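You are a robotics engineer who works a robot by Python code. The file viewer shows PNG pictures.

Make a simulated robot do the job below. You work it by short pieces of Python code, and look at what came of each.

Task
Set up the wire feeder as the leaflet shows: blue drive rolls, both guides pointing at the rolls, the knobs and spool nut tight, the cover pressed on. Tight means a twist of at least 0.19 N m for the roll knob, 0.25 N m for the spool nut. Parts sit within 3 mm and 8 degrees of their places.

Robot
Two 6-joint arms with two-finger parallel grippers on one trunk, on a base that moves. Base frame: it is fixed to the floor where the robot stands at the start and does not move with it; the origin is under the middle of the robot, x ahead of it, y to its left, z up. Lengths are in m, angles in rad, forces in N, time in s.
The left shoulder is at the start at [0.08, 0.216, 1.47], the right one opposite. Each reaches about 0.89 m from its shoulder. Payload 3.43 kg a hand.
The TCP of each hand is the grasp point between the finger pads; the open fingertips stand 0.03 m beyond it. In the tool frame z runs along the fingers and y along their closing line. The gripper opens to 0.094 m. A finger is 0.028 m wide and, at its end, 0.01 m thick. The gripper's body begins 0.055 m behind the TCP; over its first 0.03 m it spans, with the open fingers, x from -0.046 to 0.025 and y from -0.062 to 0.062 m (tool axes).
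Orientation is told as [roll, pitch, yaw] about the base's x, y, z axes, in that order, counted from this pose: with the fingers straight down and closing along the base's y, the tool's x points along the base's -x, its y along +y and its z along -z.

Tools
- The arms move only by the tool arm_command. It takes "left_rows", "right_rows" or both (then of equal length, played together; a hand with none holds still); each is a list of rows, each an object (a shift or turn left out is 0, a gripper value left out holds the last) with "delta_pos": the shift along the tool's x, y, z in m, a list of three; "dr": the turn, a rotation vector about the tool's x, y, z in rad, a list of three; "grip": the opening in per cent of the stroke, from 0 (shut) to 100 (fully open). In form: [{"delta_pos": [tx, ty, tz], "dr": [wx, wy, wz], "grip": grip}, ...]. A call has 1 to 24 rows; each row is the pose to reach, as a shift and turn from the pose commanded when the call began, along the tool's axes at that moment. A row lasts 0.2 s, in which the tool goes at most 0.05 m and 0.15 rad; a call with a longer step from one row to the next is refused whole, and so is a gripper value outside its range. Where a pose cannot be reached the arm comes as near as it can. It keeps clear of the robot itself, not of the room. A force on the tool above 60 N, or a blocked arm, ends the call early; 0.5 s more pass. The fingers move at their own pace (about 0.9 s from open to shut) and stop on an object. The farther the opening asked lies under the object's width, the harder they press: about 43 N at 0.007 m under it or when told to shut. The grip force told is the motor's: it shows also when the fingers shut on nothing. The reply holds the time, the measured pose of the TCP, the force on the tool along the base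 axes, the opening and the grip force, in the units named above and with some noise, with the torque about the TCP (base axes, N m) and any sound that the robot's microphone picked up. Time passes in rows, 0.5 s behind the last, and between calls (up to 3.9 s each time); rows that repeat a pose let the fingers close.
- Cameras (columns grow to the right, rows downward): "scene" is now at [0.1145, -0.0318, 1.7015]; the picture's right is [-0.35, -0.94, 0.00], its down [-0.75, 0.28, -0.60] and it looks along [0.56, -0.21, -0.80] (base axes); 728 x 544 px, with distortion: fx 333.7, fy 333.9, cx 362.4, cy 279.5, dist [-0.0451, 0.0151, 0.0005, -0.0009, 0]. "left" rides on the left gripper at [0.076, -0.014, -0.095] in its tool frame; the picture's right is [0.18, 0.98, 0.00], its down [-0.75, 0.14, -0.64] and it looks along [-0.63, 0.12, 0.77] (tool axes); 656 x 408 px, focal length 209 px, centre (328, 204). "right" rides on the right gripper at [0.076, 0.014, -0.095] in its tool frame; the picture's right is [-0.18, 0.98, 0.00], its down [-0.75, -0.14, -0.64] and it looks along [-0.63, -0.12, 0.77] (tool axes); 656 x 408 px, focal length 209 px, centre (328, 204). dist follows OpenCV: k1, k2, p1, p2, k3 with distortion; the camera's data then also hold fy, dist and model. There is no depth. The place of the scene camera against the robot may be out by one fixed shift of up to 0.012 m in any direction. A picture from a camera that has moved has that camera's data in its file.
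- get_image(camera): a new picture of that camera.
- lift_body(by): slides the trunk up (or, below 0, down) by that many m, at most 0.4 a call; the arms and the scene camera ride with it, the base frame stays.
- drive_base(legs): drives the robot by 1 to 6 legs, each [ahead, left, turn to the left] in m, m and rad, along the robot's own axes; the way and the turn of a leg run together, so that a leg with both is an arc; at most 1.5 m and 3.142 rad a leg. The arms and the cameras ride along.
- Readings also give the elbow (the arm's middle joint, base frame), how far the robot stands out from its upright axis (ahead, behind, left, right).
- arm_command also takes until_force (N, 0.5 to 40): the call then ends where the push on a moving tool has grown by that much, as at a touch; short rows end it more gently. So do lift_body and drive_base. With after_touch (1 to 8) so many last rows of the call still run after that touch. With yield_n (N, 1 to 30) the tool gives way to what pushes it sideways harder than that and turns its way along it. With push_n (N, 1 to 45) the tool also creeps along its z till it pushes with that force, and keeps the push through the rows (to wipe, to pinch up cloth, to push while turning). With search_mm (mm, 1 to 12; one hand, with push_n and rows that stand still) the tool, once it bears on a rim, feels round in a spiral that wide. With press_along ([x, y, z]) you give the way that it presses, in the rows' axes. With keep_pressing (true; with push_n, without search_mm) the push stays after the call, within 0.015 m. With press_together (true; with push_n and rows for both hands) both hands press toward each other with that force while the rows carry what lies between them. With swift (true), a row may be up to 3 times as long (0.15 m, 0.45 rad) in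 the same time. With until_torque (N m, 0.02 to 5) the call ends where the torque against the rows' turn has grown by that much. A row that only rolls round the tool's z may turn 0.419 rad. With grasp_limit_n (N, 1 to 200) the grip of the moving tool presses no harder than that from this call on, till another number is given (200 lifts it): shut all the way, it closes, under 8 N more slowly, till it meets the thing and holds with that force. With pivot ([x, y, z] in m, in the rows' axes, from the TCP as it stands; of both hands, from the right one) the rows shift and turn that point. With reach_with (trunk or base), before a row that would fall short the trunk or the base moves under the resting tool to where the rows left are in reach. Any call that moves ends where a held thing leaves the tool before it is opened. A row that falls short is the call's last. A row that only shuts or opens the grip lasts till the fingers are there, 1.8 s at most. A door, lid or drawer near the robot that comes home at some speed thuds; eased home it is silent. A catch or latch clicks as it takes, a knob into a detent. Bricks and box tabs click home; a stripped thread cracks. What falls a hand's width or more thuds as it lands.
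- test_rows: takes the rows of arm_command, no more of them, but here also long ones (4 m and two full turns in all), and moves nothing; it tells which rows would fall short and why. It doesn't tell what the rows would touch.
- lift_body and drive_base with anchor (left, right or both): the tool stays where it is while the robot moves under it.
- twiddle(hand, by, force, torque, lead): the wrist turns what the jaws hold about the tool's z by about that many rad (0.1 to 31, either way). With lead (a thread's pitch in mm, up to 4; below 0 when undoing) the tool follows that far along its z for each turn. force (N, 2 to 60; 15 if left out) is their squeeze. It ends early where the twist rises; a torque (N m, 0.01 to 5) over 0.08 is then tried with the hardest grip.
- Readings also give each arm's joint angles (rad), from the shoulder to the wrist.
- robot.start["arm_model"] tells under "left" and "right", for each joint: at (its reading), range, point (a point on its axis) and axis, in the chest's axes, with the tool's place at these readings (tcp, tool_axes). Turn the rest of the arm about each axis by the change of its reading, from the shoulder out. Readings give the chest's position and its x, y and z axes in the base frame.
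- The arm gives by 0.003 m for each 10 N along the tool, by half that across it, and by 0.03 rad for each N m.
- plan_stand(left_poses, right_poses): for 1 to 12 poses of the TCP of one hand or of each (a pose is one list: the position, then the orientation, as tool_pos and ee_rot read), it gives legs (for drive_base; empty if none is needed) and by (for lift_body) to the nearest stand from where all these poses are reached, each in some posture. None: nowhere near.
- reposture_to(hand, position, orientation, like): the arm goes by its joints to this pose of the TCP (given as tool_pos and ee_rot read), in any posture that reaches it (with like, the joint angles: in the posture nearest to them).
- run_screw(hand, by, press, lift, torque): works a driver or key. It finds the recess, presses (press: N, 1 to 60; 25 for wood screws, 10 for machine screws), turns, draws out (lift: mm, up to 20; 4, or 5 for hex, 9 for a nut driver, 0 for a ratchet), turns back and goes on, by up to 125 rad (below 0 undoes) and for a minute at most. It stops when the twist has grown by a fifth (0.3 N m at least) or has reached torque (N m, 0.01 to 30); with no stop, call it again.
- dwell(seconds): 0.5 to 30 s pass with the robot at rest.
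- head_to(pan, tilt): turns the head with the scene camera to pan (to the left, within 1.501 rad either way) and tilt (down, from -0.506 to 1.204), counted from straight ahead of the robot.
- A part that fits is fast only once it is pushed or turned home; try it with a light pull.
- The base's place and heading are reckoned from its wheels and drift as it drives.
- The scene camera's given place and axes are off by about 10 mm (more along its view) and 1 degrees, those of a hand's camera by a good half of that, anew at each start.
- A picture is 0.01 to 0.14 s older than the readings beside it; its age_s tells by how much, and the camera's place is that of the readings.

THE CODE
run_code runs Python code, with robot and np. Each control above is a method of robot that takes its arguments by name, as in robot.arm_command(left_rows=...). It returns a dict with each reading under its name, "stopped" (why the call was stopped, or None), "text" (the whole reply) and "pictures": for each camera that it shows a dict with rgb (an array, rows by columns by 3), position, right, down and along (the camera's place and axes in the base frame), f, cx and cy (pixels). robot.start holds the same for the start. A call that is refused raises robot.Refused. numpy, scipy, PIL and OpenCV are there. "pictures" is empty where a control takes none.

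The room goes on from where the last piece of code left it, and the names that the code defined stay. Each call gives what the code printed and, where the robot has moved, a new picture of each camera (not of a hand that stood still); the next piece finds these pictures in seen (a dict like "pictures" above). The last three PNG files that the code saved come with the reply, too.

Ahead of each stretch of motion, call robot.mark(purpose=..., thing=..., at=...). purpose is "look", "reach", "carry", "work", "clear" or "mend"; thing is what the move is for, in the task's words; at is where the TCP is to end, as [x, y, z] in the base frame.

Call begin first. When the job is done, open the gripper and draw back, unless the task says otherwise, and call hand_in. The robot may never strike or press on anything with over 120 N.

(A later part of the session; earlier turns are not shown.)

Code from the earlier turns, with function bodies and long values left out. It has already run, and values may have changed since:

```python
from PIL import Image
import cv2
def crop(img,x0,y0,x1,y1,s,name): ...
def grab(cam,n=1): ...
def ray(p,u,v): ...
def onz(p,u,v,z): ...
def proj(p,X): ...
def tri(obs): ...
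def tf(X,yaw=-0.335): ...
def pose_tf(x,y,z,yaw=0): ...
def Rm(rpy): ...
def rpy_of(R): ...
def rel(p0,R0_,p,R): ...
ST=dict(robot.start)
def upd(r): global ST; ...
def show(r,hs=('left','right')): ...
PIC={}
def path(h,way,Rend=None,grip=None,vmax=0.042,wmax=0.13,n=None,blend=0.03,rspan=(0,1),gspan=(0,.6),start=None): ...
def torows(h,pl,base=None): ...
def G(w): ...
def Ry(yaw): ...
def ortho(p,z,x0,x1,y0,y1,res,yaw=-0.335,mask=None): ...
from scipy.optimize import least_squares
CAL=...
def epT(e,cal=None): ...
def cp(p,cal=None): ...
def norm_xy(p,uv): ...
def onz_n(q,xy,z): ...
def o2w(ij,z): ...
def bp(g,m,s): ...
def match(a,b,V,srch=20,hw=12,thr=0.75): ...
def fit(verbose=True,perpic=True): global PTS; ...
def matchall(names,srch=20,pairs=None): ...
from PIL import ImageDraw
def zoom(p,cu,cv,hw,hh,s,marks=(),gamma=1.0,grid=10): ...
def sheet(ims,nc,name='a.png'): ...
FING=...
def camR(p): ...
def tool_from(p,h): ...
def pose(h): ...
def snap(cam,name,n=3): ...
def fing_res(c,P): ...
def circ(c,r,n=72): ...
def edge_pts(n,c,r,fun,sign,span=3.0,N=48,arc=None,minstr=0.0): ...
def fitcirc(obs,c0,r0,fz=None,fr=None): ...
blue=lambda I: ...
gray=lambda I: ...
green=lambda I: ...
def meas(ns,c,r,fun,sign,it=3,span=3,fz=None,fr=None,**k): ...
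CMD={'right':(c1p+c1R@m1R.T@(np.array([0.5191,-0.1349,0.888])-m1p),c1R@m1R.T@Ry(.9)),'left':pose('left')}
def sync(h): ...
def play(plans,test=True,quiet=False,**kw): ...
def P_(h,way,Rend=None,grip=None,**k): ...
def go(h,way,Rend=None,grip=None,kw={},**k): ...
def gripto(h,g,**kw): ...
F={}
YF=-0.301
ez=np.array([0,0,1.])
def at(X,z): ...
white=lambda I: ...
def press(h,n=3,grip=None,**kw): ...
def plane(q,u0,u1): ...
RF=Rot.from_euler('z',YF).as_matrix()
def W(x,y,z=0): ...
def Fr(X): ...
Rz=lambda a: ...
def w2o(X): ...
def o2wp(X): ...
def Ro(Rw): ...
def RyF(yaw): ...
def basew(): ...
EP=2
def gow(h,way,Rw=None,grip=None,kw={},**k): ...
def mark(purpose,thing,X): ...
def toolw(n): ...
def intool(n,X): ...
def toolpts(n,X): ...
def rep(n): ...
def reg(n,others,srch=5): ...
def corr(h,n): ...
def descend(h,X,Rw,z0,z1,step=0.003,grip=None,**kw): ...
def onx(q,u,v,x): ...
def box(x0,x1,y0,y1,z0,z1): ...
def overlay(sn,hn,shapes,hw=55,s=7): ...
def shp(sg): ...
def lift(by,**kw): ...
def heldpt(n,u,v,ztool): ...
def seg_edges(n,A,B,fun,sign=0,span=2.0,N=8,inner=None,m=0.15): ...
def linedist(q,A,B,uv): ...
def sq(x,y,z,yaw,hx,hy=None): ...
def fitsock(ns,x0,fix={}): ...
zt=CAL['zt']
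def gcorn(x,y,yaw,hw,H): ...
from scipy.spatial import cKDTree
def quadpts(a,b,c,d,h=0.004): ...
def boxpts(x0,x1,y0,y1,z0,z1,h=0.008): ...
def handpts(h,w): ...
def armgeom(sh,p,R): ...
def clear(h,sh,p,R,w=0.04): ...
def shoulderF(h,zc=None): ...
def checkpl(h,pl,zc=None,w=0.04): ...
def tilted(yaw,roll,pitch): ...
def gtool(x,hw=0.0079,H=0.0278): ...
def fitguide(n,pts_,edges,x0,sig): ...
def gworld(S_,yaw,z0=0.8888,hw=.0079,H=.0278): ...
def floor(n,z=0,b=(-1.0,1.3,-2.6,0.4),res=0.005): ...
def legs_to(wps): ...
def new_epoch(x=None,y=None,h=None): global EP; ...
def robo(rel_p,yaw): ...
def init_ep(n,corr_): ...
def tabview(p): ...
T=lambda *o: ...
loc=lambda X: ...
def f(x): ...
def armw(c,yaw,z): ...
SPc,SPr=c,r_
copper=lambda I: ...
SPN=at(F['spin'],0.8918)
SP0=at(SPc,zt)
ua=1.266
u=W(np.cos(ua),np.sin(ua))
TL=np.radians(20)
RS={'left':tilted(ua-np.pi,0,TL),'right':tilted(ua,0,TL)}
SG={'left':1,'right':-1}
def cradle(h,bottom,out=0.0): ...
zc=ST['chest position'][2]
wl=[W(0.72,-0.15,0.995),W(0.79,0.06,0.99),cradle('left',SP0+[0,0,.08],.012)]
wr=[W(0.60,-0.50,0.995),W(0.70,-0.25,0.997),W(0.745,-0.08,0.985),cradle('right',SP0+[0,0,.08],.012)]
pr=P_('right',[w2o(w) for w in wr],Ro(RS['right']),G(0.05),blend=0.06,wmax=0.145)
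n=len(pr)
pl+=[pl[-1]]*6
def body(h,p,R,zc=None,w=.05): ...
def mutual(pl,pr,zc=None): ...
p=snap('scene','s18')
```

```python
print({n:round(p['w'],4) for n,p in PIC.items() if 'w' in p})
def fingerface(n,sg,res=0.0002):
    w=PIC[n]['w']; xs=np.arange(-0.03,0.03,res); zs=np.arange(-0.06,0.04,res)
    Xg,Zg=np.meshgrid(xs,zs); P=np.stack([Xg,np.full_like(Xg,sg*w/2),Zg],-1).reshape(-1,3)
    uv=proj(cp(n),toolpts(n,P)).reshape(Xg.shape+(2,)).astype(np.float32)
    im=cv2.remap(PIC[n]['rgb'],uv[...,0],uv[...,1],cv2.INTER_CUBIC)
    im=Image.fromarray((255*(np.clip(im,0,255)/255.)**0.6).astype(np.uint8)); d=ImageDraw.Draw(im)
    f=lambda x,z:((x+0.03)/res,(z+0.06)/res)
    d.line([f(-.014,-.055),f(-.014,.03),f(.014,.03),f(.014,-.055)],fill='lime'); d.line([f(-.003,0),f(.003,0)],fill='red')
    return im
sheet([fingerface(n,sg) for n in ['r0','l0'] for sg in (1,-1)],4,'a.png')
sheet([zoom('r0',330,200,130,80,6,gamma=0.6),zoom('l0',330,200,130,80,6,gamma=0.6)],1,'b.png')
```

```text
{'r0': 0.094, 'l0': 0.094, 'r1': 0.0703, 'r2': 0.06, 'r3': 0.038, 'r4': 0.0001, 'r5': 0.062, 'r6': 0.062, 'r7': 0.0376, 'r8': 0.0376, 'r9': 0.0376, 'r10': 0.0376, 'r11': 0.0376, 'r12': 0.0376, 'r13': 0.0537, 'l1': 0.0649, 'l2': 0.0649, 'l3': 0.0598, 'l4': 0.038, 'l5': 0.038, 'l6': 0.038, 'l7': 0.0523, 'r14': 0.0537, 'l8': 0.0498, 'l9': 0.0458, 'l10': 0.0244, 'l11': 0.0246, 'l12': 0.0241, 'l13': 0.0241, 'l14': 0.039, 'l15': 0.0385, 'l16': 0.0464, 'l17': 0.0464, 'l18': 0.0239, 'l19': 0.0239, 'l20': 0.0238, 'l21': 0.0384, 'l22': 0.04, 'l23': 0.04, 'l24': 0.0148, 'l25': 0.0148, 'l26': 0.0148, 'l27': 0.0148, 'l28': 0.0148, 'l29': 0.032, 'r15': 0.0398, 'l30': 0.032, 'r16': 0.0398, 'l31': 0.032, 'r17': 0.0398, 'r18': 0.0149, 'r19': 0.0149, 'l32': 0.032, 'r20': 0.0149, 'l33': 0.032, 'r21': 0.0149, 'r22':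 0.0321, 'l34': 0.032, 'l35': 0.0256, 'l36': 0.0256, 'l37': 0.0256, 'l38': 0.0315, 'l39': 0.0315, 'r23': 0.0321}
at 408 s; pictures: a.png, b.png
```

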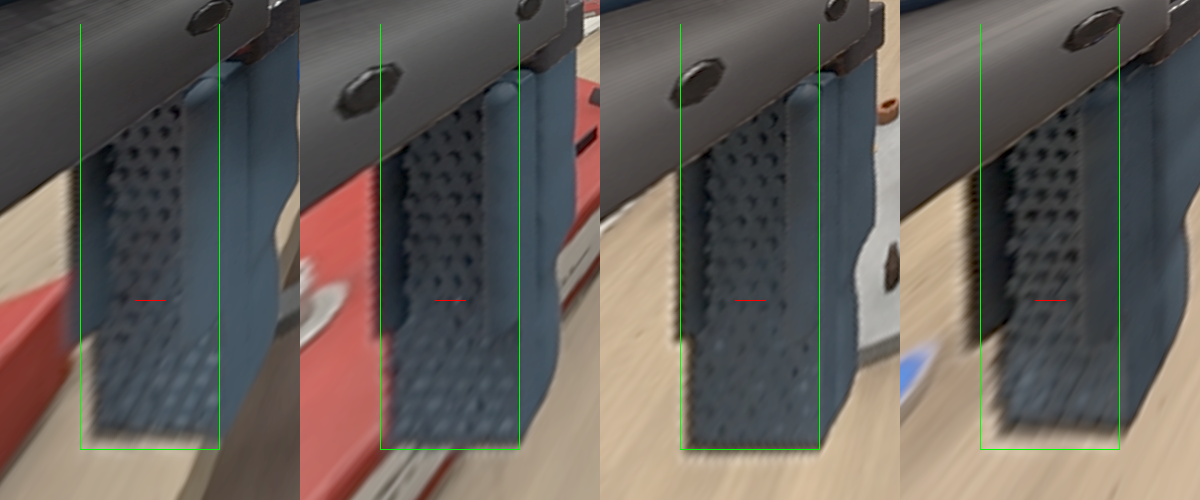

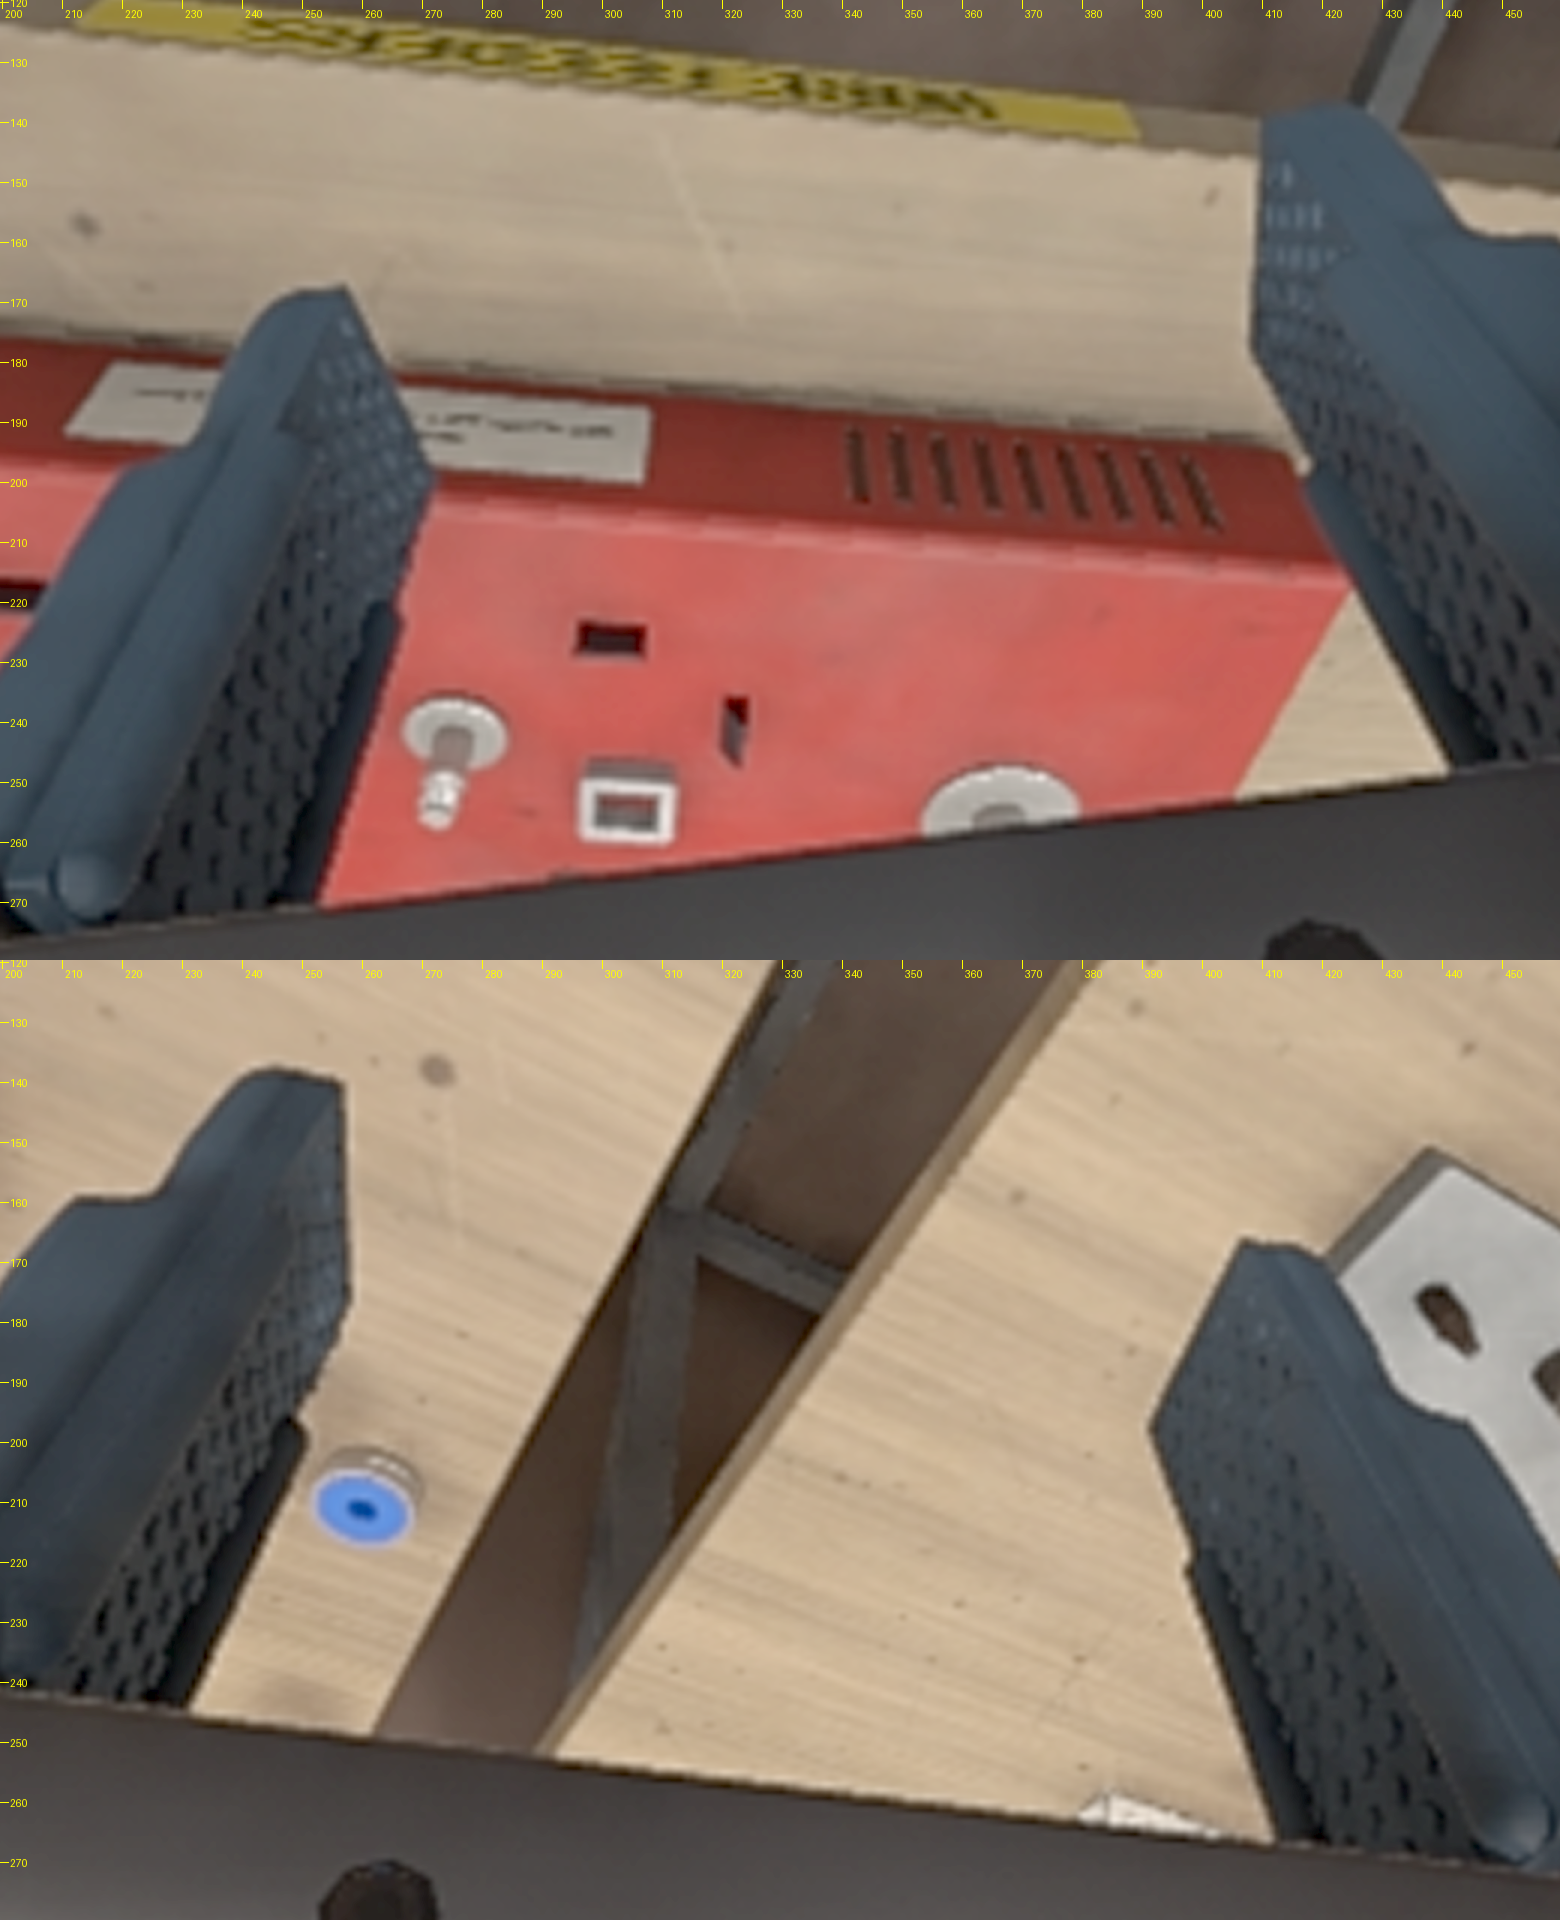

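```python
SG={'left':1,'right':-1}
def crad(h,bottomF,ua,out=0.0,tl=np.radians(15),zc_=0.003,w=0.05):
    """F-frame pose of hand h cradling a spool whose bottom centre is bottomF"""
    uu=SG[h]*np.array([np.cos(ua),np.sin(ua),0])
    zax=-np.cos(tl)*ez-np.sin(tl)*uu; xax=np.cos(tl)*uu-np.sin(tl)*ez; R=np.stack([xax,np.cross(zax,xax),zax],1)
    con=np.array(bottomF)+uu*(np.sqrt(.05**2-(w/2)**2)+out)+[0,0,0.042]
    return con+0.014*xax-zc_*zax,R
def relpose(pF,RFm,st,zc):
    b=ST['robot x, y, heading']; Rr_=Rz(b[2]-st[2]); p=np.array([b[0],b[1],0])+Rr_@(np.array(pF)-[st[0],st[1],0]); p[2]=pF[2]-zc+ST['chest position'][2]
    return p,Rr_@RFm
def shF(h,st,zc): return np.array([st[0],st[1],zc])+Rz(st[2])@[0.08,0.216*SG[h],0]
def geo(h,pF,R,st,zc):
    g=armgeom(shF(h,st,zc),pF,R)
    if g is None: return None
    el=Rz(-st[2])@(g[1]-[st[0],st[1],0]); return round(g[3],3),round(g[4],2),el.round(3)
SPF=np.array([0.7796,0.0514,0.8389]); SNF=np.array([0.6469,-0.1573,0.8918])
print(Fr(SPN),Fr(SP0))
def trial(st,ua,zs,verbose=True):
    seq=[(SPF+[0,0,0.10],0.02,zs[0]),(SPF,0.012,zs[0]),(SPF,0,zs[0]),(at(SPF,0.96),0,zs[1]),(at((SPF+SNF)/2,0.96),0,zs[1]),(at(SNF,0.96),0,zs[1]),(SNF,0,zs[2]),(at(SNF,0.96),0.0,zs[1])]
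    args={}
    for h in SG:
        pl=[(*relpose(*crad(h,b,ua,o),st,z),None) for b,o,z in seq]
        args[h+'_rows']=torows(h,pl,CMD[h])
        if verbose: print(h,[geo(h,*crad(h,b,ua,o),st,z) for b,o,z in [seq[0],seq[2],seq[5],seq[6]]])
    return robot.test_rows(**args)['text']
for st in [(0.28,-0.05,0),(0.24,-0.05,0),(0.24,-0.10,0),(0.24,-0.15,0.1)]:
    print(st); print(trial(st,np.pi/2+st[2],(1.40,1.46,1.40)))
```

```text
[ 0.6469 -0.1573  0.8918] [0.7796 0.0514 0.8389]
(0.28, -0.05, 0)
left [(np.float64(0.475), np.float64(2.06), array([0.203, 0.221, 1.058])), (np.float64(0.529), np.float64(1.76), array([0.181, 0.215, 1.05 ])), (np.float64(0.442), np.float64(1.84), array([0.123, 0.184, 1.1  ])), (np.float64(0.447), np.float64(1.81), array([0.121, 0.186, 1.04 ]))]
right [(np.float64(0.51), np.float64(1.91), array([ 0.224, -0.152,  1.072])), (np.float64(0.568), np.float64(1.6), array([ 0.213, -0.151,  1.067])), (np.float64(0.388), np.float64(2.0), array([ 0.064, -0.216,  1.096])), (np.float64(0.393), np.float64(1.97), array([ 0.061, -0.216,  1.036]))]
left hand would fall short: row 1 (row 1: joint 5 at its end (1 is at the shoulder); short by 0.034 m and 0.122 rad; another posture of the arm reaches the last pose; with reach_with the robot looks for a place from which the rows are in reach)
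(0.24, -0.05, 0)
left [(np.float64(0.511), np.float64(2.02), array([0.238, 0.222, 1.072])), (np.float64(0.561), np.float64(1.72), array([0.22 , 0.215, 1.064])), (np.float64(0.469), np.float64(1.83), array([0.15 , 0.17 , 1.106])), (np.float64(0.474), np.float64(1.81), array([0.148, 0.171, 1.045]))]
right [(np.float64(0.543), np.float64(1.86), array([ 0.255, -0.145,  1.089])), (np.float64(0.598), np.float64(1.55), array([ 0.248, -0.14 ,  1.086])), (np.float64(0.418), np.float64(2.0), array([ 0.104, -0.216,  1.097])), (np.float64(0.423), np.float64(1.97), array([ 0.101, -0.216,  1.037]))]
every row is in reach
(0.24, -0.1, 0)
left [(np.float64(0.515), np.float64(2.04), array([0.24 , 0.239, 1.074])), (np.float64(0.563), np.float64(1.75), array([0.221, 0.23 , 1.065])), (np.float64(0.449), np.float64(1.87), array([0.134, 0.189, 1.101])), (np.float64(0.453), np.float64(1.85), array([0.132, 0.19 , 1.041]))]
right [(np.float64(0.563), np.float64(1.8), array([ 0.264, -0.121,  1.1  ])), (np.float64(0.617), np.float64(1.49), array([ 0.261, -0.115,  1.101])), (np.float64(0.421), np.float64(1.96), array([ 0.107, -0.212,  1.097])), (np.float64(0.426), np.float64(1.93), array([ 0.104, -0.212,  1.037]))]
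left hand would fall short: row 1 (row 1: joint 5 at its end (1 is at the shoulder); short by 0.035 m and 0.087 rad; another posture of the arm reaches the last pose; with reach_with the robot looks for a place from which the rows are in reach)
(0.24, -0.15, 0.1)
left [(np.float64(0.53), np.float64(2.01), array([0.254, 0.238, 1.081])), (np.float64(0.577), np.float64(1.72), array([0.238, 0.23 , 1.072])), (np.float64(0.443), np.float64(1.88), array([0.129, 0.193, 1.1  ])), (np.float64(0.448), np.float64(1.85), array([0.127, 0.194, 1.04 ]))]
right [(np.float64(0.575), np.float64(1.78), array([ 0.276, -0.121,  1.109])), (np.float64(0.628), np.float64(1.46), array([ 0.276, -0.113,  1.111])), (np.float64(0.42), np.float64(1.95), array([ 0.106, -0.211,  1.097])), (np.float64(0.425), np.float64(1.93), array([ 0.103, -0.212,  1.037]))]
every row is in reach
at 408 s; pictures: scene
```

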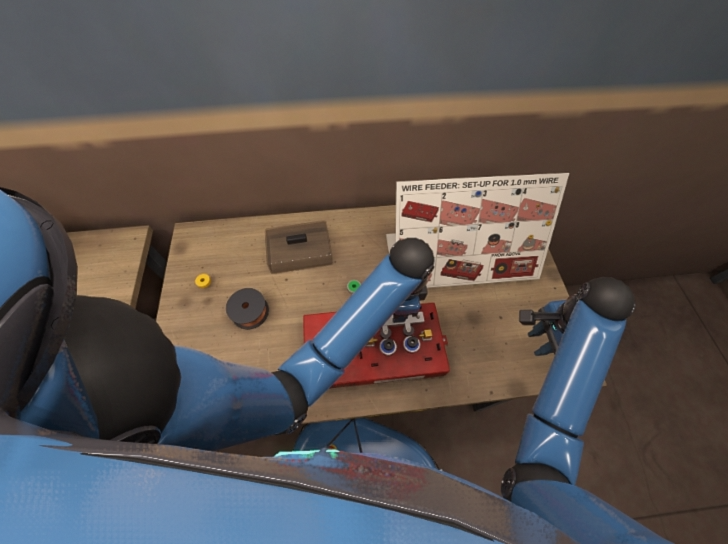

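```python
def inview(n,X,m=10):
    q=cp(n); 
    if (X-q['position'])@q['along']<0.02: return None
    uv=proj(q,X)[0]; H,Wd=PIC[n]['rgb'].shape[:2]
    return uv if (m<uv[0]<Wd-m and m<uv[1]<H-m) else None
Xc=W(0.96,-0.087,0.89)
lst=[]
for n in PIC:
    uv=inview(n,Xc)
    if uv is not None: lst.append((n,uv.round(),round(np.linalg.norm(cp(n)['position']-Xc),2), n in CAL['pic']))
print(lst)
ims=[]
for n in ['s18','s8','s16','l2','l8','l16','l25','l29','l32']:
    uv=inview(n,Xc,0)
    if uv is None: continue
    d=np.linalg.norm(cp(n)['position']-Xc); hw=55 if n[0]=='s' else 110
    im=zoom(n,uv[0],uv[1],hw,int(hw*0.8),330/hw,gamma=0.8,grid=20); ImageDraw.Draw(im).text((300,30),n,fill='cyan'); ims.append(im)
sheet(ims,3,'a.png')
```

```text
[('r0', array([366., 332.]), np.float64(0.63), True), ('l0', array([ 57., 193.]), np.float64(0.64), True), ('s0', array([380., 223.]), np.float64(1.15), True), ('s1', array([462., 125.]), np.float64(1.16), False), ('s2', array([463., 125.]), np.float64(1.16), True), ('s3', array([463., 125.]), np.float64(1.16), True), ('r4', array([ 81., 257.]), np.float64(0.46), True), ('s4', array([462., 125.]), np.float64(1.16), False), ('r9', array([165., 307.]), np.float64(0.49), True), ('s5', array([463., 125.]), np.float64(1.16), False), ('r10', array([173., 321.]), np.float64(0.5), True), ('r11', array([170., 329.]), np.float64(0.5), False), ('r12', array([165., 333.]), np.float64(0.5), True), ('r13', array([186., 300.]), np.float64(0.52), True), ('s6', array([463., 125.]), np.float64(1.16), False), ('s7', array([302., 222.]), np.float64(1.0), True), ('l1', array([110., 255.]), np.float64(0.54), True), ('s8', array([283., 250.]), np.float64(0.96), True), ('l2', array([102., 218.]), np.float64(0.46), True), ('s9', array([283., 250.]), np.float64(0.96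), False), ('r14', array([454., 369.]), np.float64(1.03), False), ('s10', array([283., 250.]), np.float64(0.96), False), ('l11', array([174., 315.]), np.float64(0.51), True), ('l12', array([169., 320.]), np.float64(0.51), False), ('l18', array([125., 288.]), np.float64(0.47), True), ('l19', array([121., 295.]), np.float64(0.47), False), ('s11', array([265., 202.]), np.float64(0.8), False), ('s12', array([265., 202.]), np.float64(0.8), False), ('l25', array([ 41., 224.]), np.float64(0.42), True), ('l26', array([ 13., 251.]), np.float64(0.41), False), ('l27', array([ 15., 250.]), np.float64(0.41), False), ('l28', array([ 18., 249.]), np.float64(0.41), False), ('l29', array([ 70., 211.]), np.float64(0.43), True), ('s13', array([471., 125.]), np.float64(1.37), True), ('s14', array([454., 151.]), np.float64(1.24), True), ('s15', array([455., 150.]), np.float64(1.25), False), ('s16', array([297., 241.]), np.float64(0.96), True), ('l32', array([ 23., 182.]), np.float64(0.42), True), ('s17', array([297., 241.]), np.float64(0.96), False), ('s18', array([297., 241.]), np.float64(0.96), False)]
at 408 s; pictures: a.png
```

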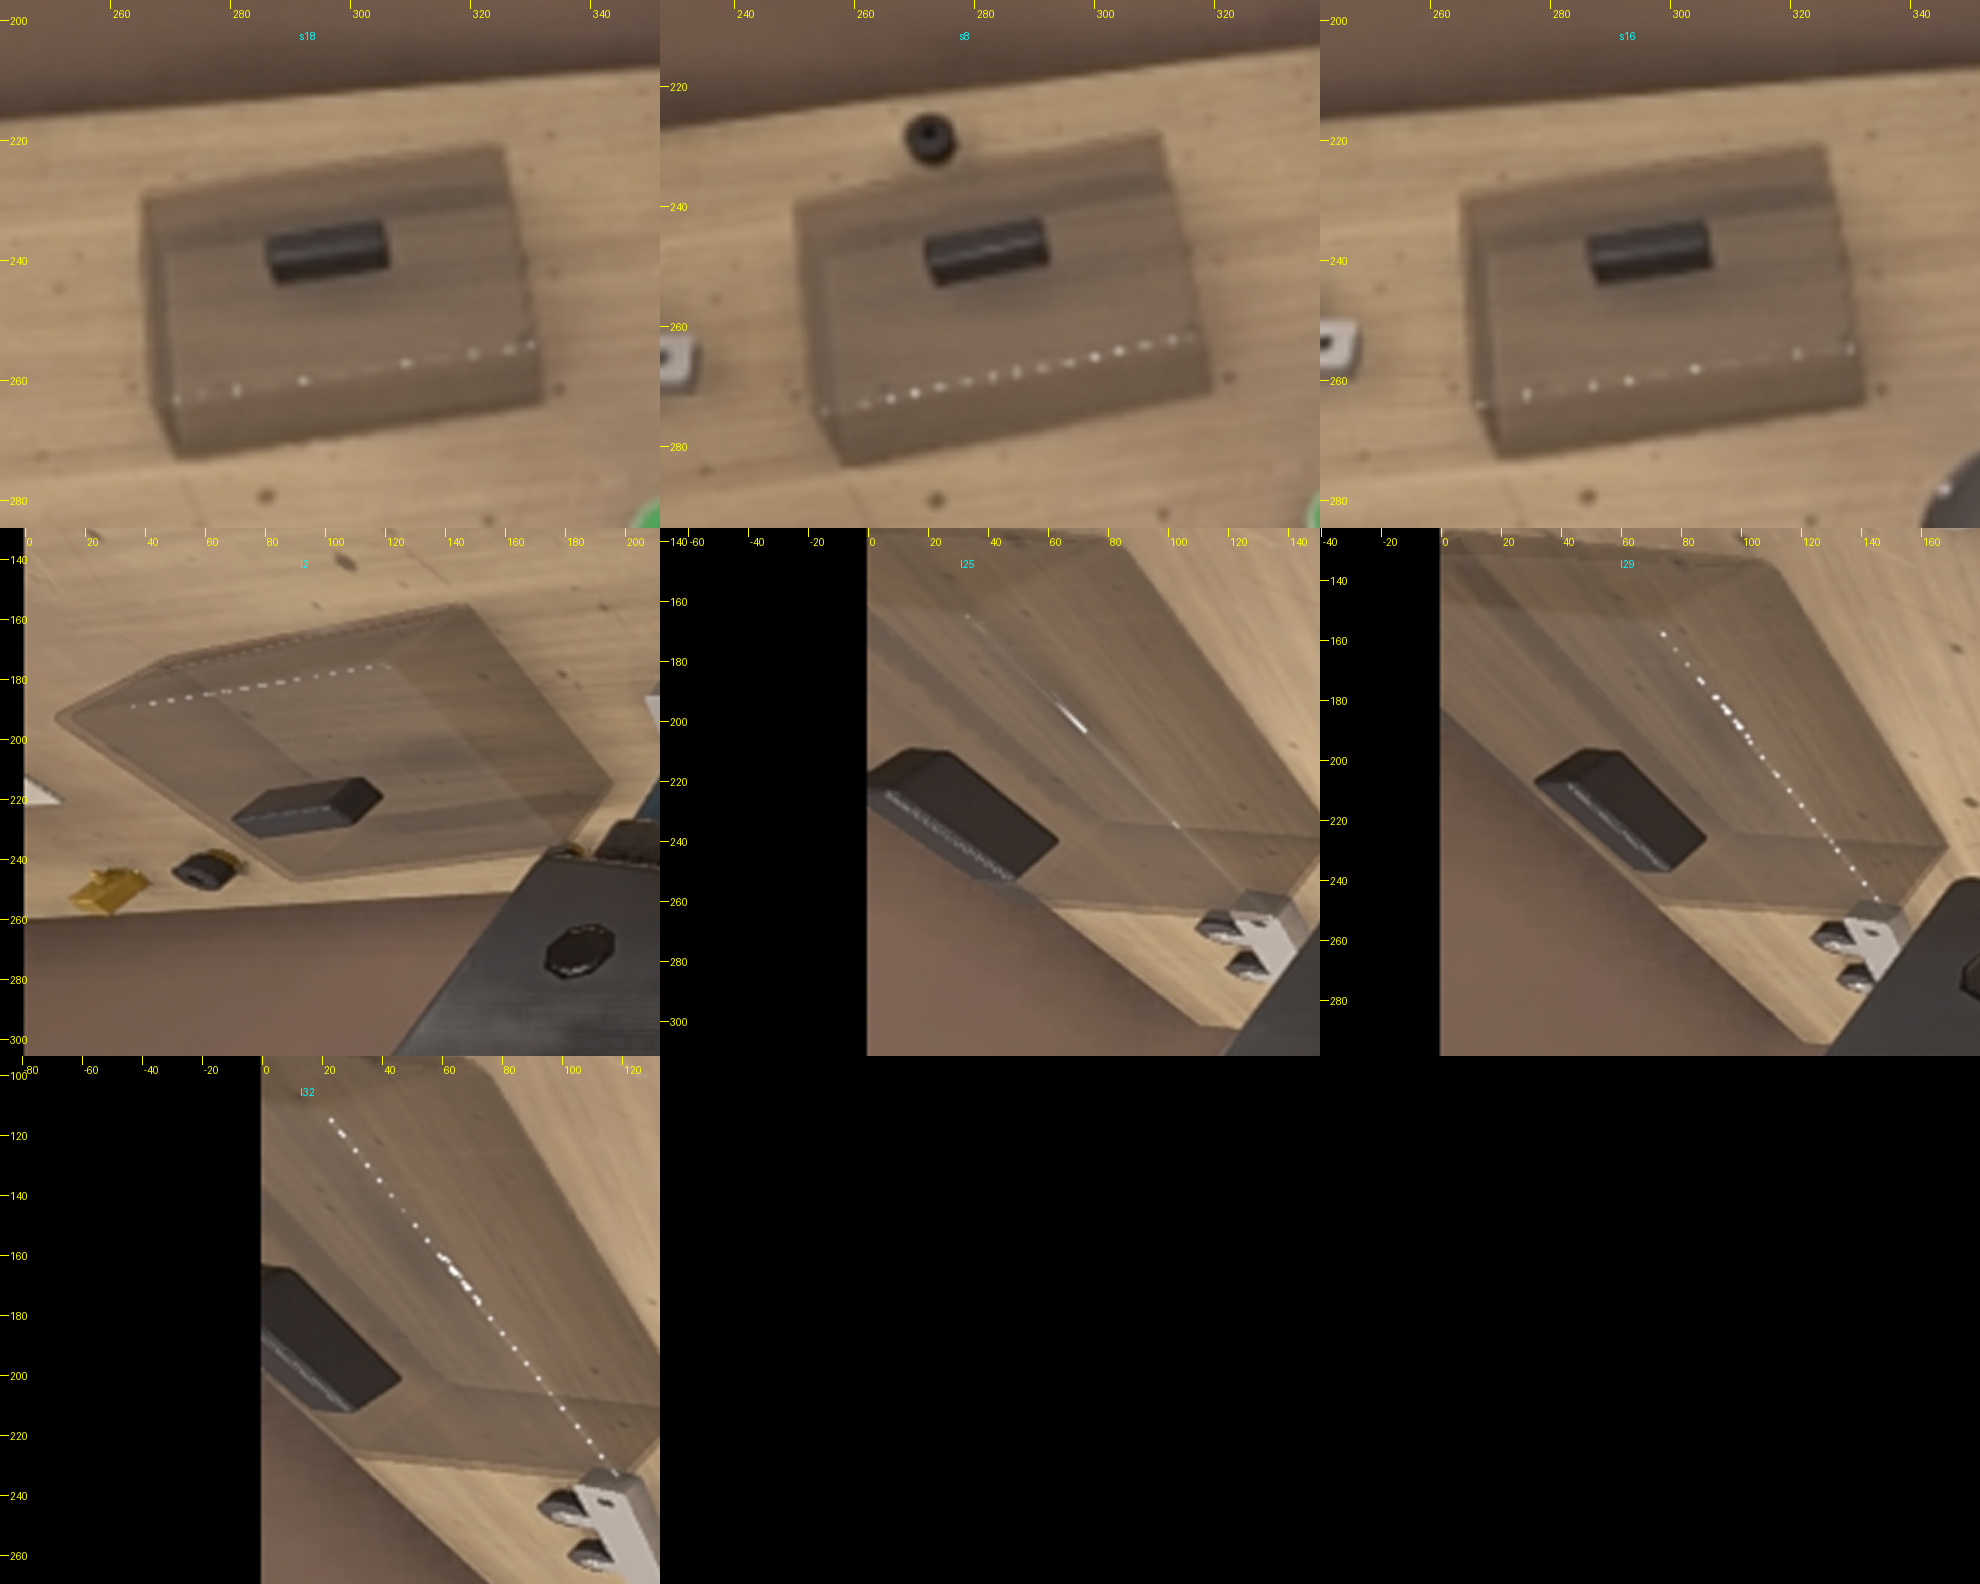

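```python
ZT=0.8389
def boxc(par,sx,sy,top):
    x,y,a,dx,dy,z0,z1=par
    return RF@(np.array([x,y,0])+Rz(a)@[sx*dx/2,sy*dy/2,0]+[0,0,z1 if top else z0])
BE=[((-1,-1,t),(-1,1,t)) for t in (0,1)]+[((1,-1,t),(1,1,t)) for t in (0,1)]+[((-1,s,t),(1,s,t)) for t in (0,1) for s in(-1,1)]+[((a,b,0),(a,b,1)) for a in(-1,1) for b in(-1,1)]
def boxmarks(n,par): return [proj(cp(n),np.array([boxc(par,*a),boxc(par,*b)])) for a,b in BE]
obsC=[('l2',(-1,1,0),(146.5,154.8)),('l2',(-1,-1,0),(196,215)),('l2',(1,1,0),(47,173)),('l2',(1,1,1),(9.5,192.5)),('l2',(1,-1,1),(91,247.5)),
 ('s16',(1,1,1),(264.8,228.5)),('s16',(1,-1,1),(325.7,220.3)),('s16',(-1,-1,0),(332.5,264)),('s16',(-1,1,0),(271.3,273.5)),
 ('s8',(1,1,1),(249.7,239.3)),('s8',(1,-1,1),(311,227.3)),('s8',(-1,-1,0),(319.7,271)),('s8',(-1,1,0),(258,283.5)),
 ('l29',(-1,1,0),(110,134)),('l29',(-1,-1,0),(168.5,228.5)),('l29',(1,-1,1),(72,247))]
f=lambda a:np.concatenate([proj(cp(n),boxc([*a[:5],ZT,a[5]],*k))[0]-uv for n,k,uv in obsC])
s=least_squares(f,[0.97,-0.087,0.13,0.11,0.15,0.894],x_scale=1e-2,loss='soft_l1'); print(s.x.round(4),s.fun.round(1)); CV=[*s.x[:5],ZT,s.x[5]]
obsH=[('l2',(-1,1,0),(112.5,212.3)),('l2',(-1,-1,0),(119.5,219)),('l2',(1,1,1),(68.5,226.7)),('l2',(1,-1,1),(77,233)),('l2',(-1,-1,1),(106,228)),
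 ('l29',(-1,1,0),(60,196.3)),('l29',(-1,-1,0),(88.7,225.7)),('l29',(-1,-1,1),(76.5,237)),('l29',(1,1,1),(30.7,206.7)),
 ('s16',(1,1,1),(286,236)),('s16',(1,-1,1),(305.5,233.3)),('s16',(-1,-1,0),(307.2,241.2)),('s16',(-1,1,0),(287.8,244.2)),
 ('s8',(1,1,1),(271.5,245.3)),('s8',(1,-1,1),(291,241.7)),('s8',(-1,-1,0),(292.7,249.3)),('s8',(-1,1,0),(273.3,253.3))]
f=lambda a:np.concatenate([proj(cp(n),boxc([a[0],a[1],CV[2],*a[2:]],*k))[0]-uv for n,k,uv in obsH])
s=least_squares(f,[0.97,-0.087,0.012,0.045,0.894,0.915],x_scale=1e-2,loss='soft_l1'); print(s.x.round(4),s.fun.round(1)); HV=[s.x[0],s.x[1],CV[2],*s.x[2:]]
ims=[]
for n in ['s16','l2','l25','l29']:
    uv=inview(n,Xc,0); hw=55 if n[0]=='s' else 110
    ims.append(zoom(n,max(uv[0],hw),uv[1],hw,int(hw*0.8),440/hw,gamma=0.8,grid=20,marks=boxmarks(n,CV)+boxmarks(n,HV)))
sheet(ims,2,'a.png')
def orthoF(n,z,x0,x1,y0,y1,res):
    im=Image.fromarray(ortho(cp(n)|{'rgb':PIC[n]['rgb']},z,x0,x1,y0,y1,res,yaw=YF).astype(np.uint8)); d=ImageDraw.Draw(im)
    for x in np.arange(np.ceil(x0*100)/100,x1,0.01): d.line([0,(x1-x)/res,8,(x1-x)/res],fill='yellow'); d.text((10,(x1-x)/res-5),'%.2f'%x,fill='yellow')
    for y in np.arange(np.ceil(y0*50)/50,y1,0.02): d.line([(y1-y)/res,0,(y1-y)/res,8],fill='yellow'); d.text(((y1-y)/res-12,10),'%.2f'%y,fill='yellow')
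    d.text((100,30),n,fill='cyan'); return im
sheet([orthoF(n,0.8988,0.57,0.74,-0.45,-0.2,0.00028) for n in ['l39','l5','l7','r10','r13','l11']],2,'b.png')
```

```text
[ 0.9313 -0.0382  1.7514 -0.0803  0.0655  0.9375] [ -0.3  -0.4 -16.4 -25.   57.2  -5.   22.6  20.1  -1.9  -0.1  28.7  19.1 -36.9   7.8 -64.5  -9.5   0.4  -0.3  29.5  17.6 -37.4  10.  -65.6  -6.4   0.6   0.
  59.4  94.5 -35.5  -0.1 -41.2  -0.3]
[ 0.9595 -0.0876 -0.0549  0.0076  0.891   0.9121] [  0.3  -0.   -1.9  -3.    3.    3.5   0.1   0.7  -0.4  -1.5  28.8  28.9  -5.3  -0.5  -7.3   0.2   4.4  -0.2  20.3  -0.9   0.2  -0.3 -19.6   0.7   0.3  -0.1
  20.2  -1.8   0.1  -0.4 -19.5   1.8   0.5   0. ]
at 408 s; pictures: a.png, b.png
```

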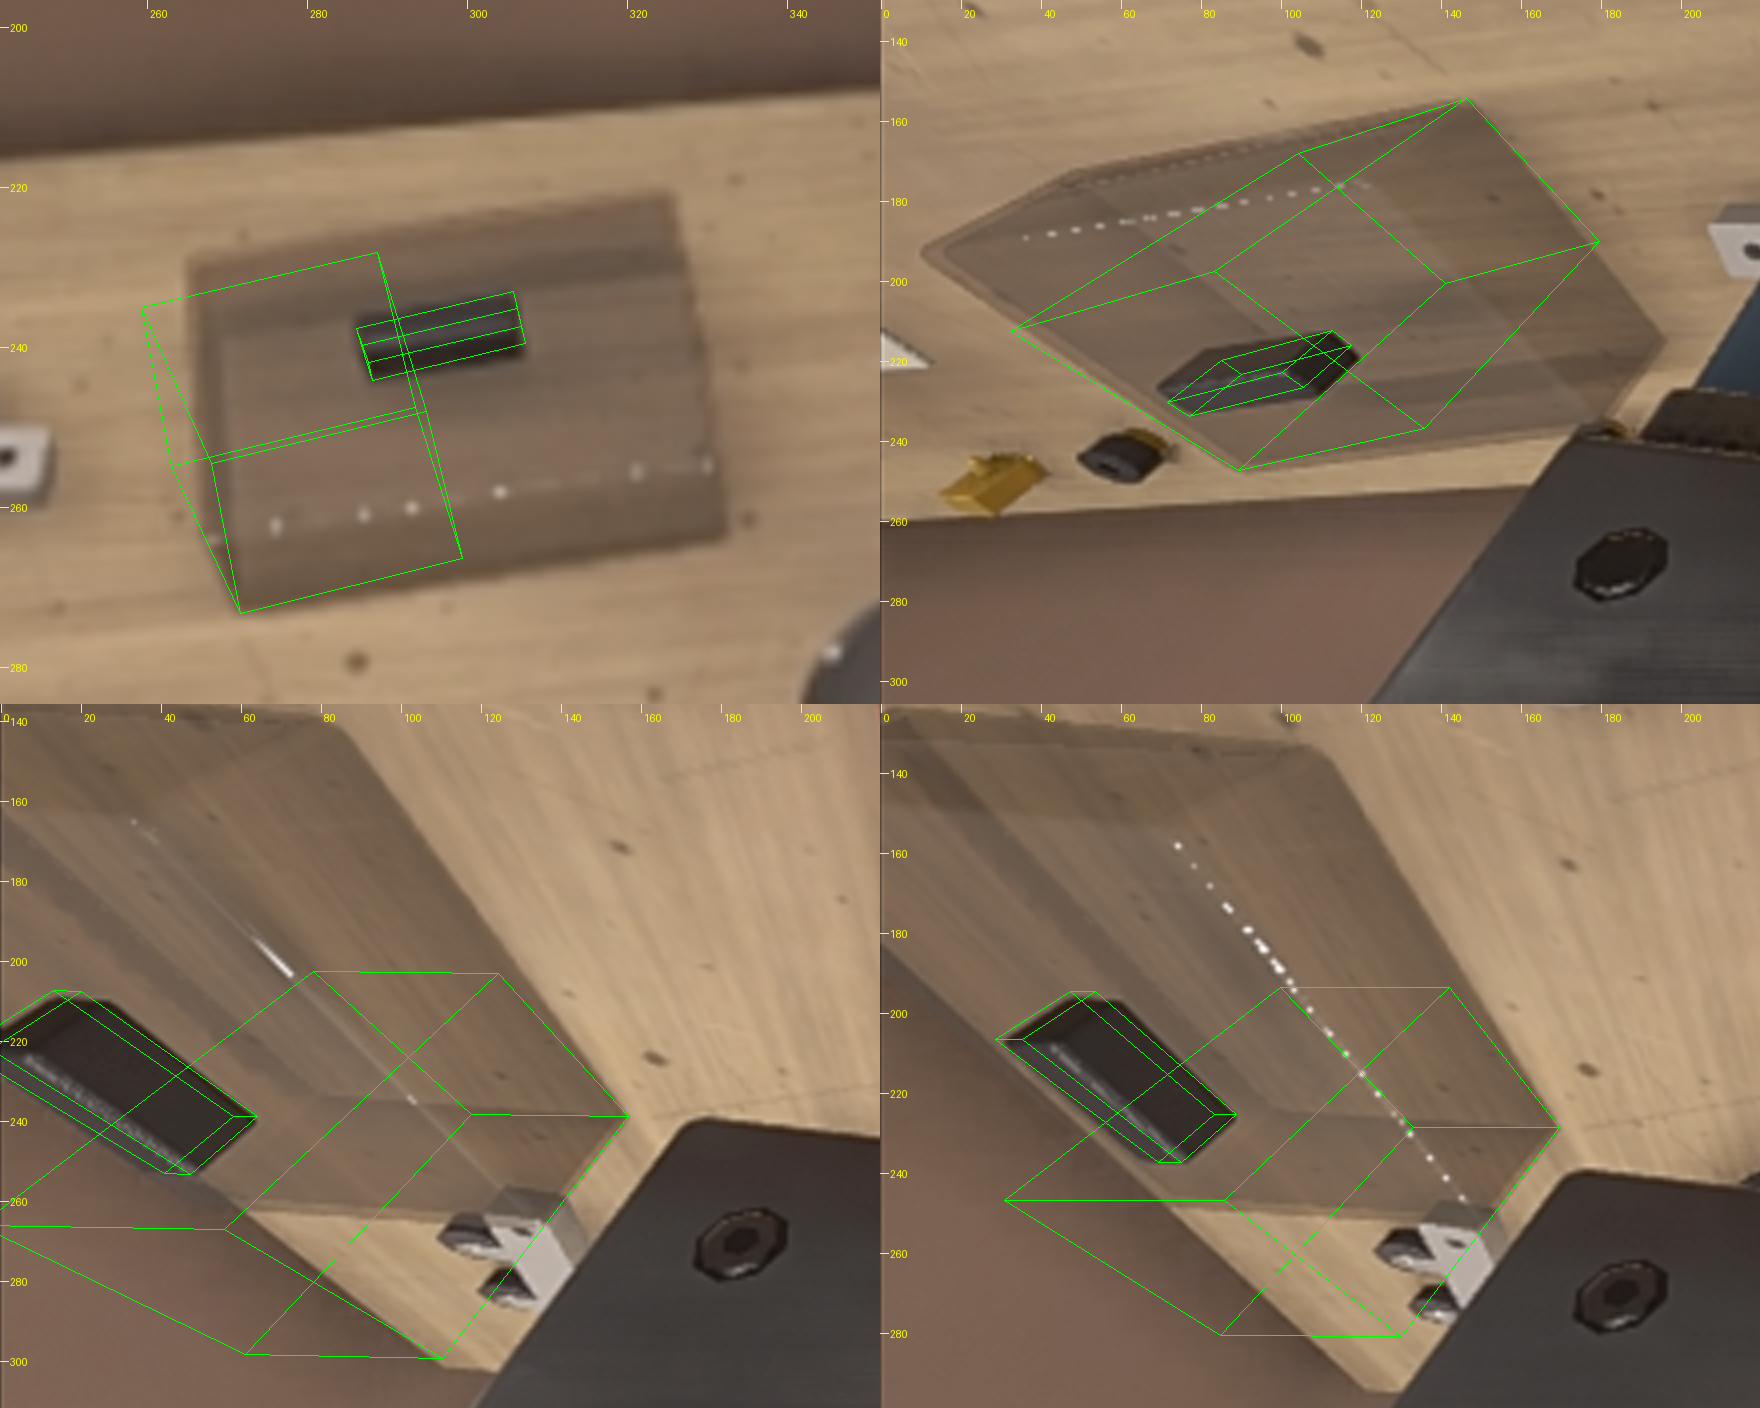

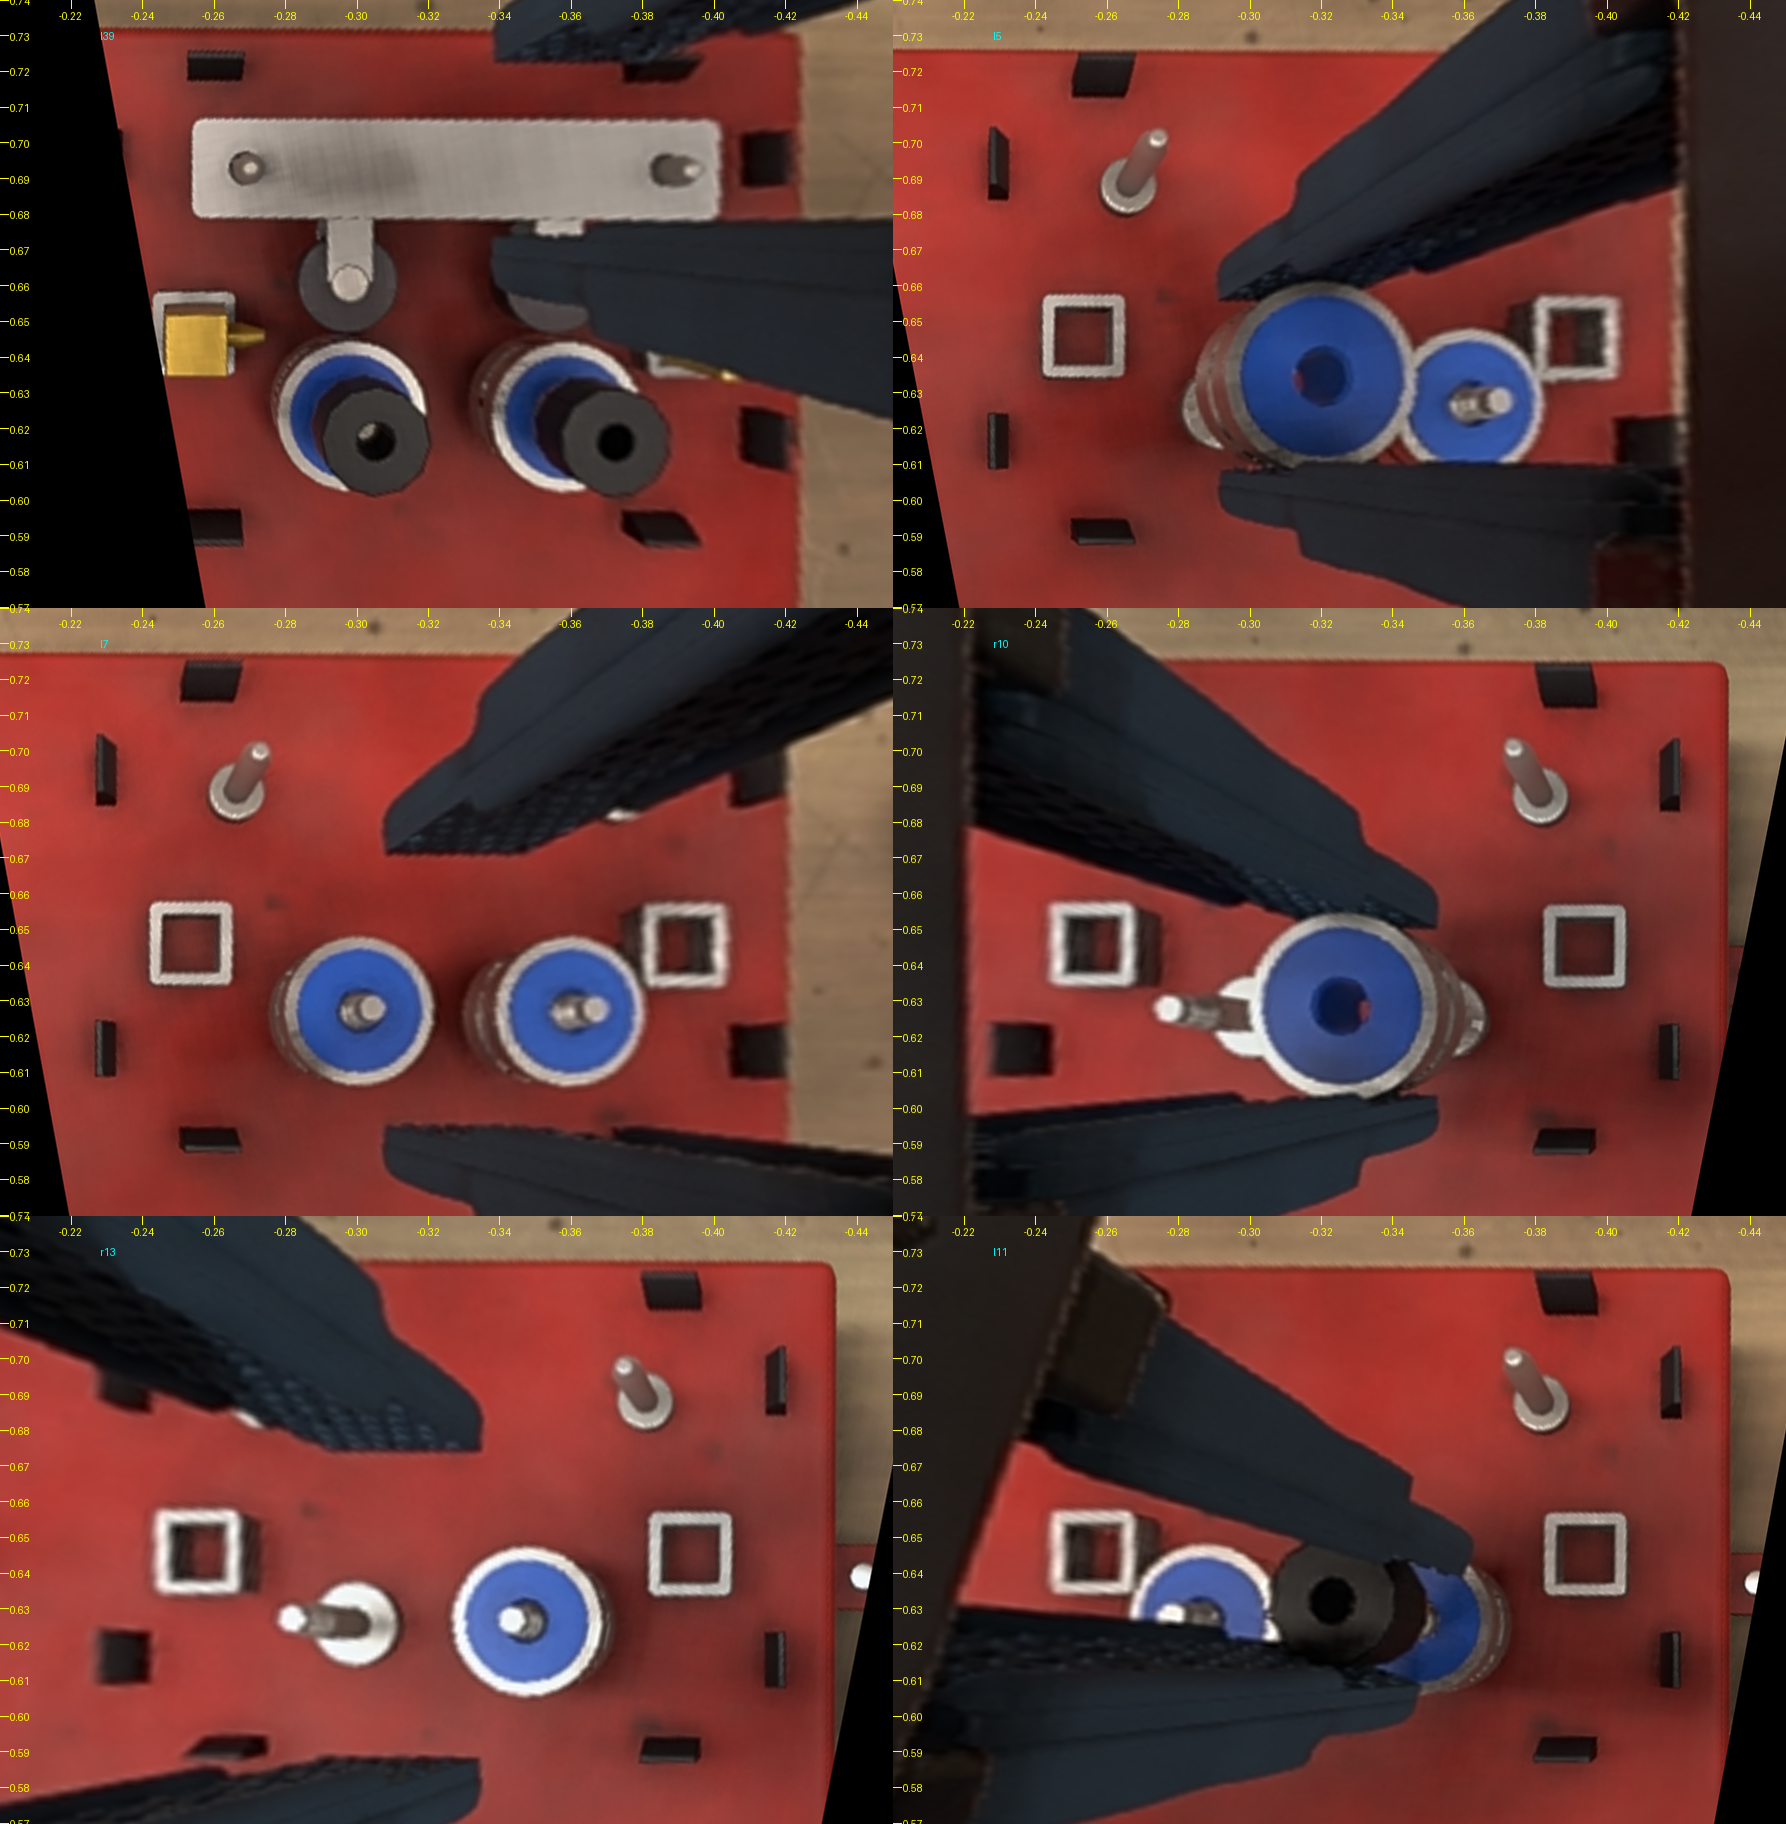

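```python
fl=lambda L_:[(n,(k[0],-k[1],k[2]) if n[0]=='l' else k,uv) for n,k,uv in L_]
obsC=fl(obsC); obsH=fl(obsH)
f=lambda a:np.concatenate([proj(cp(n),boxc([*a[:5],ZT,a[5]],*k))[0]-uv for n,k,uv in obsC])
s=least_squares(f,[0.97,-0.087,0.13,0.11,0.15,0.894],x_scale=1e-2,loss='soft_l1'); print(s.x.round(4),s.fun.round(1)); CV=[*s.x[:5],ZT,s.x[5]]
f=lambda a:np.concatenate([proj(cp(n),boxc([a[0],a[1],CV[2],*a[2:]],*k))[0]-uv for n,k,uv in obsH])
s=least_squares(f,[0.97,-0.087,0.012,0.045,0.894,0.915],x_scale=1e-2,loss='soft_l1'); print(s.x.round(4),s.fun.round(1)); HV=[s.x[0],s.x[1],CV[2],*s.x[2:]]
ims=[]
for n in ['s16','l2','l25','l29']:
    uv=inview(n,Xc,0); hw=55 if n[0]=='s' else 110
    ims.append(zoom(n,max(uv[0],hw),uv[1],hw,int(hw*0.8),440/hw,gamma=0.8,grid=20,marks=boxmarks(n,CV)+boxmarks(n,HV)))
sheet(ims,2,'a.png')
Xn=W(0.881,0.181,0.85); ims=[]
for n in ['s8','s16','l2','l4','l33','l35','l34','l3']:
    uv=inview(n,Xn,0)
    if uv is None: continue
    im=zoom(n,uv[0],uv[1],24,20,10,gamma=0.9,marks=[uv]); ImageDraw.Draw(im).text((200,30),n+' %s'%(n in CAL['pic']),fill='cyan'); ims.append(im)
sheet(ims,4,'b.png')
```

```text
[ 0.9389 -0.0917 -0.1178  0.0454  0.1767  0.9296] [-97.2  18.4 -32.5 -40.   25.5  23.4  -0.9  45.6  47.8  -7.1   0.5   3.    4.4  11.9  -0.9  -0.5  -0.6 -10.7   0.2   2.6   4.6  12.2  -0.8  -0.4  -0.8 -10.5
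   0.5   1.7 -19.5  -1.2  -0.4  22.4]
[ 0.9597 -0.0873  0.0086  0.0566  0.8897  0.9142] [-31.4   2.6  -0.2  -3.4   1.1   4.6  32.5  -1.   -0.6  -0.2   2.6  -1.2  -4.4  -0.7  -8.6   2.    2.    0.7  -0.   -1.5   0.9   1.4   0.1   1.1  -0.5  -2.2
  -0.4  -1.5   0.8   1.3   0.5   1.3  -0.4  -2. ]
at 408 s; pictures: a.png, b.png
```

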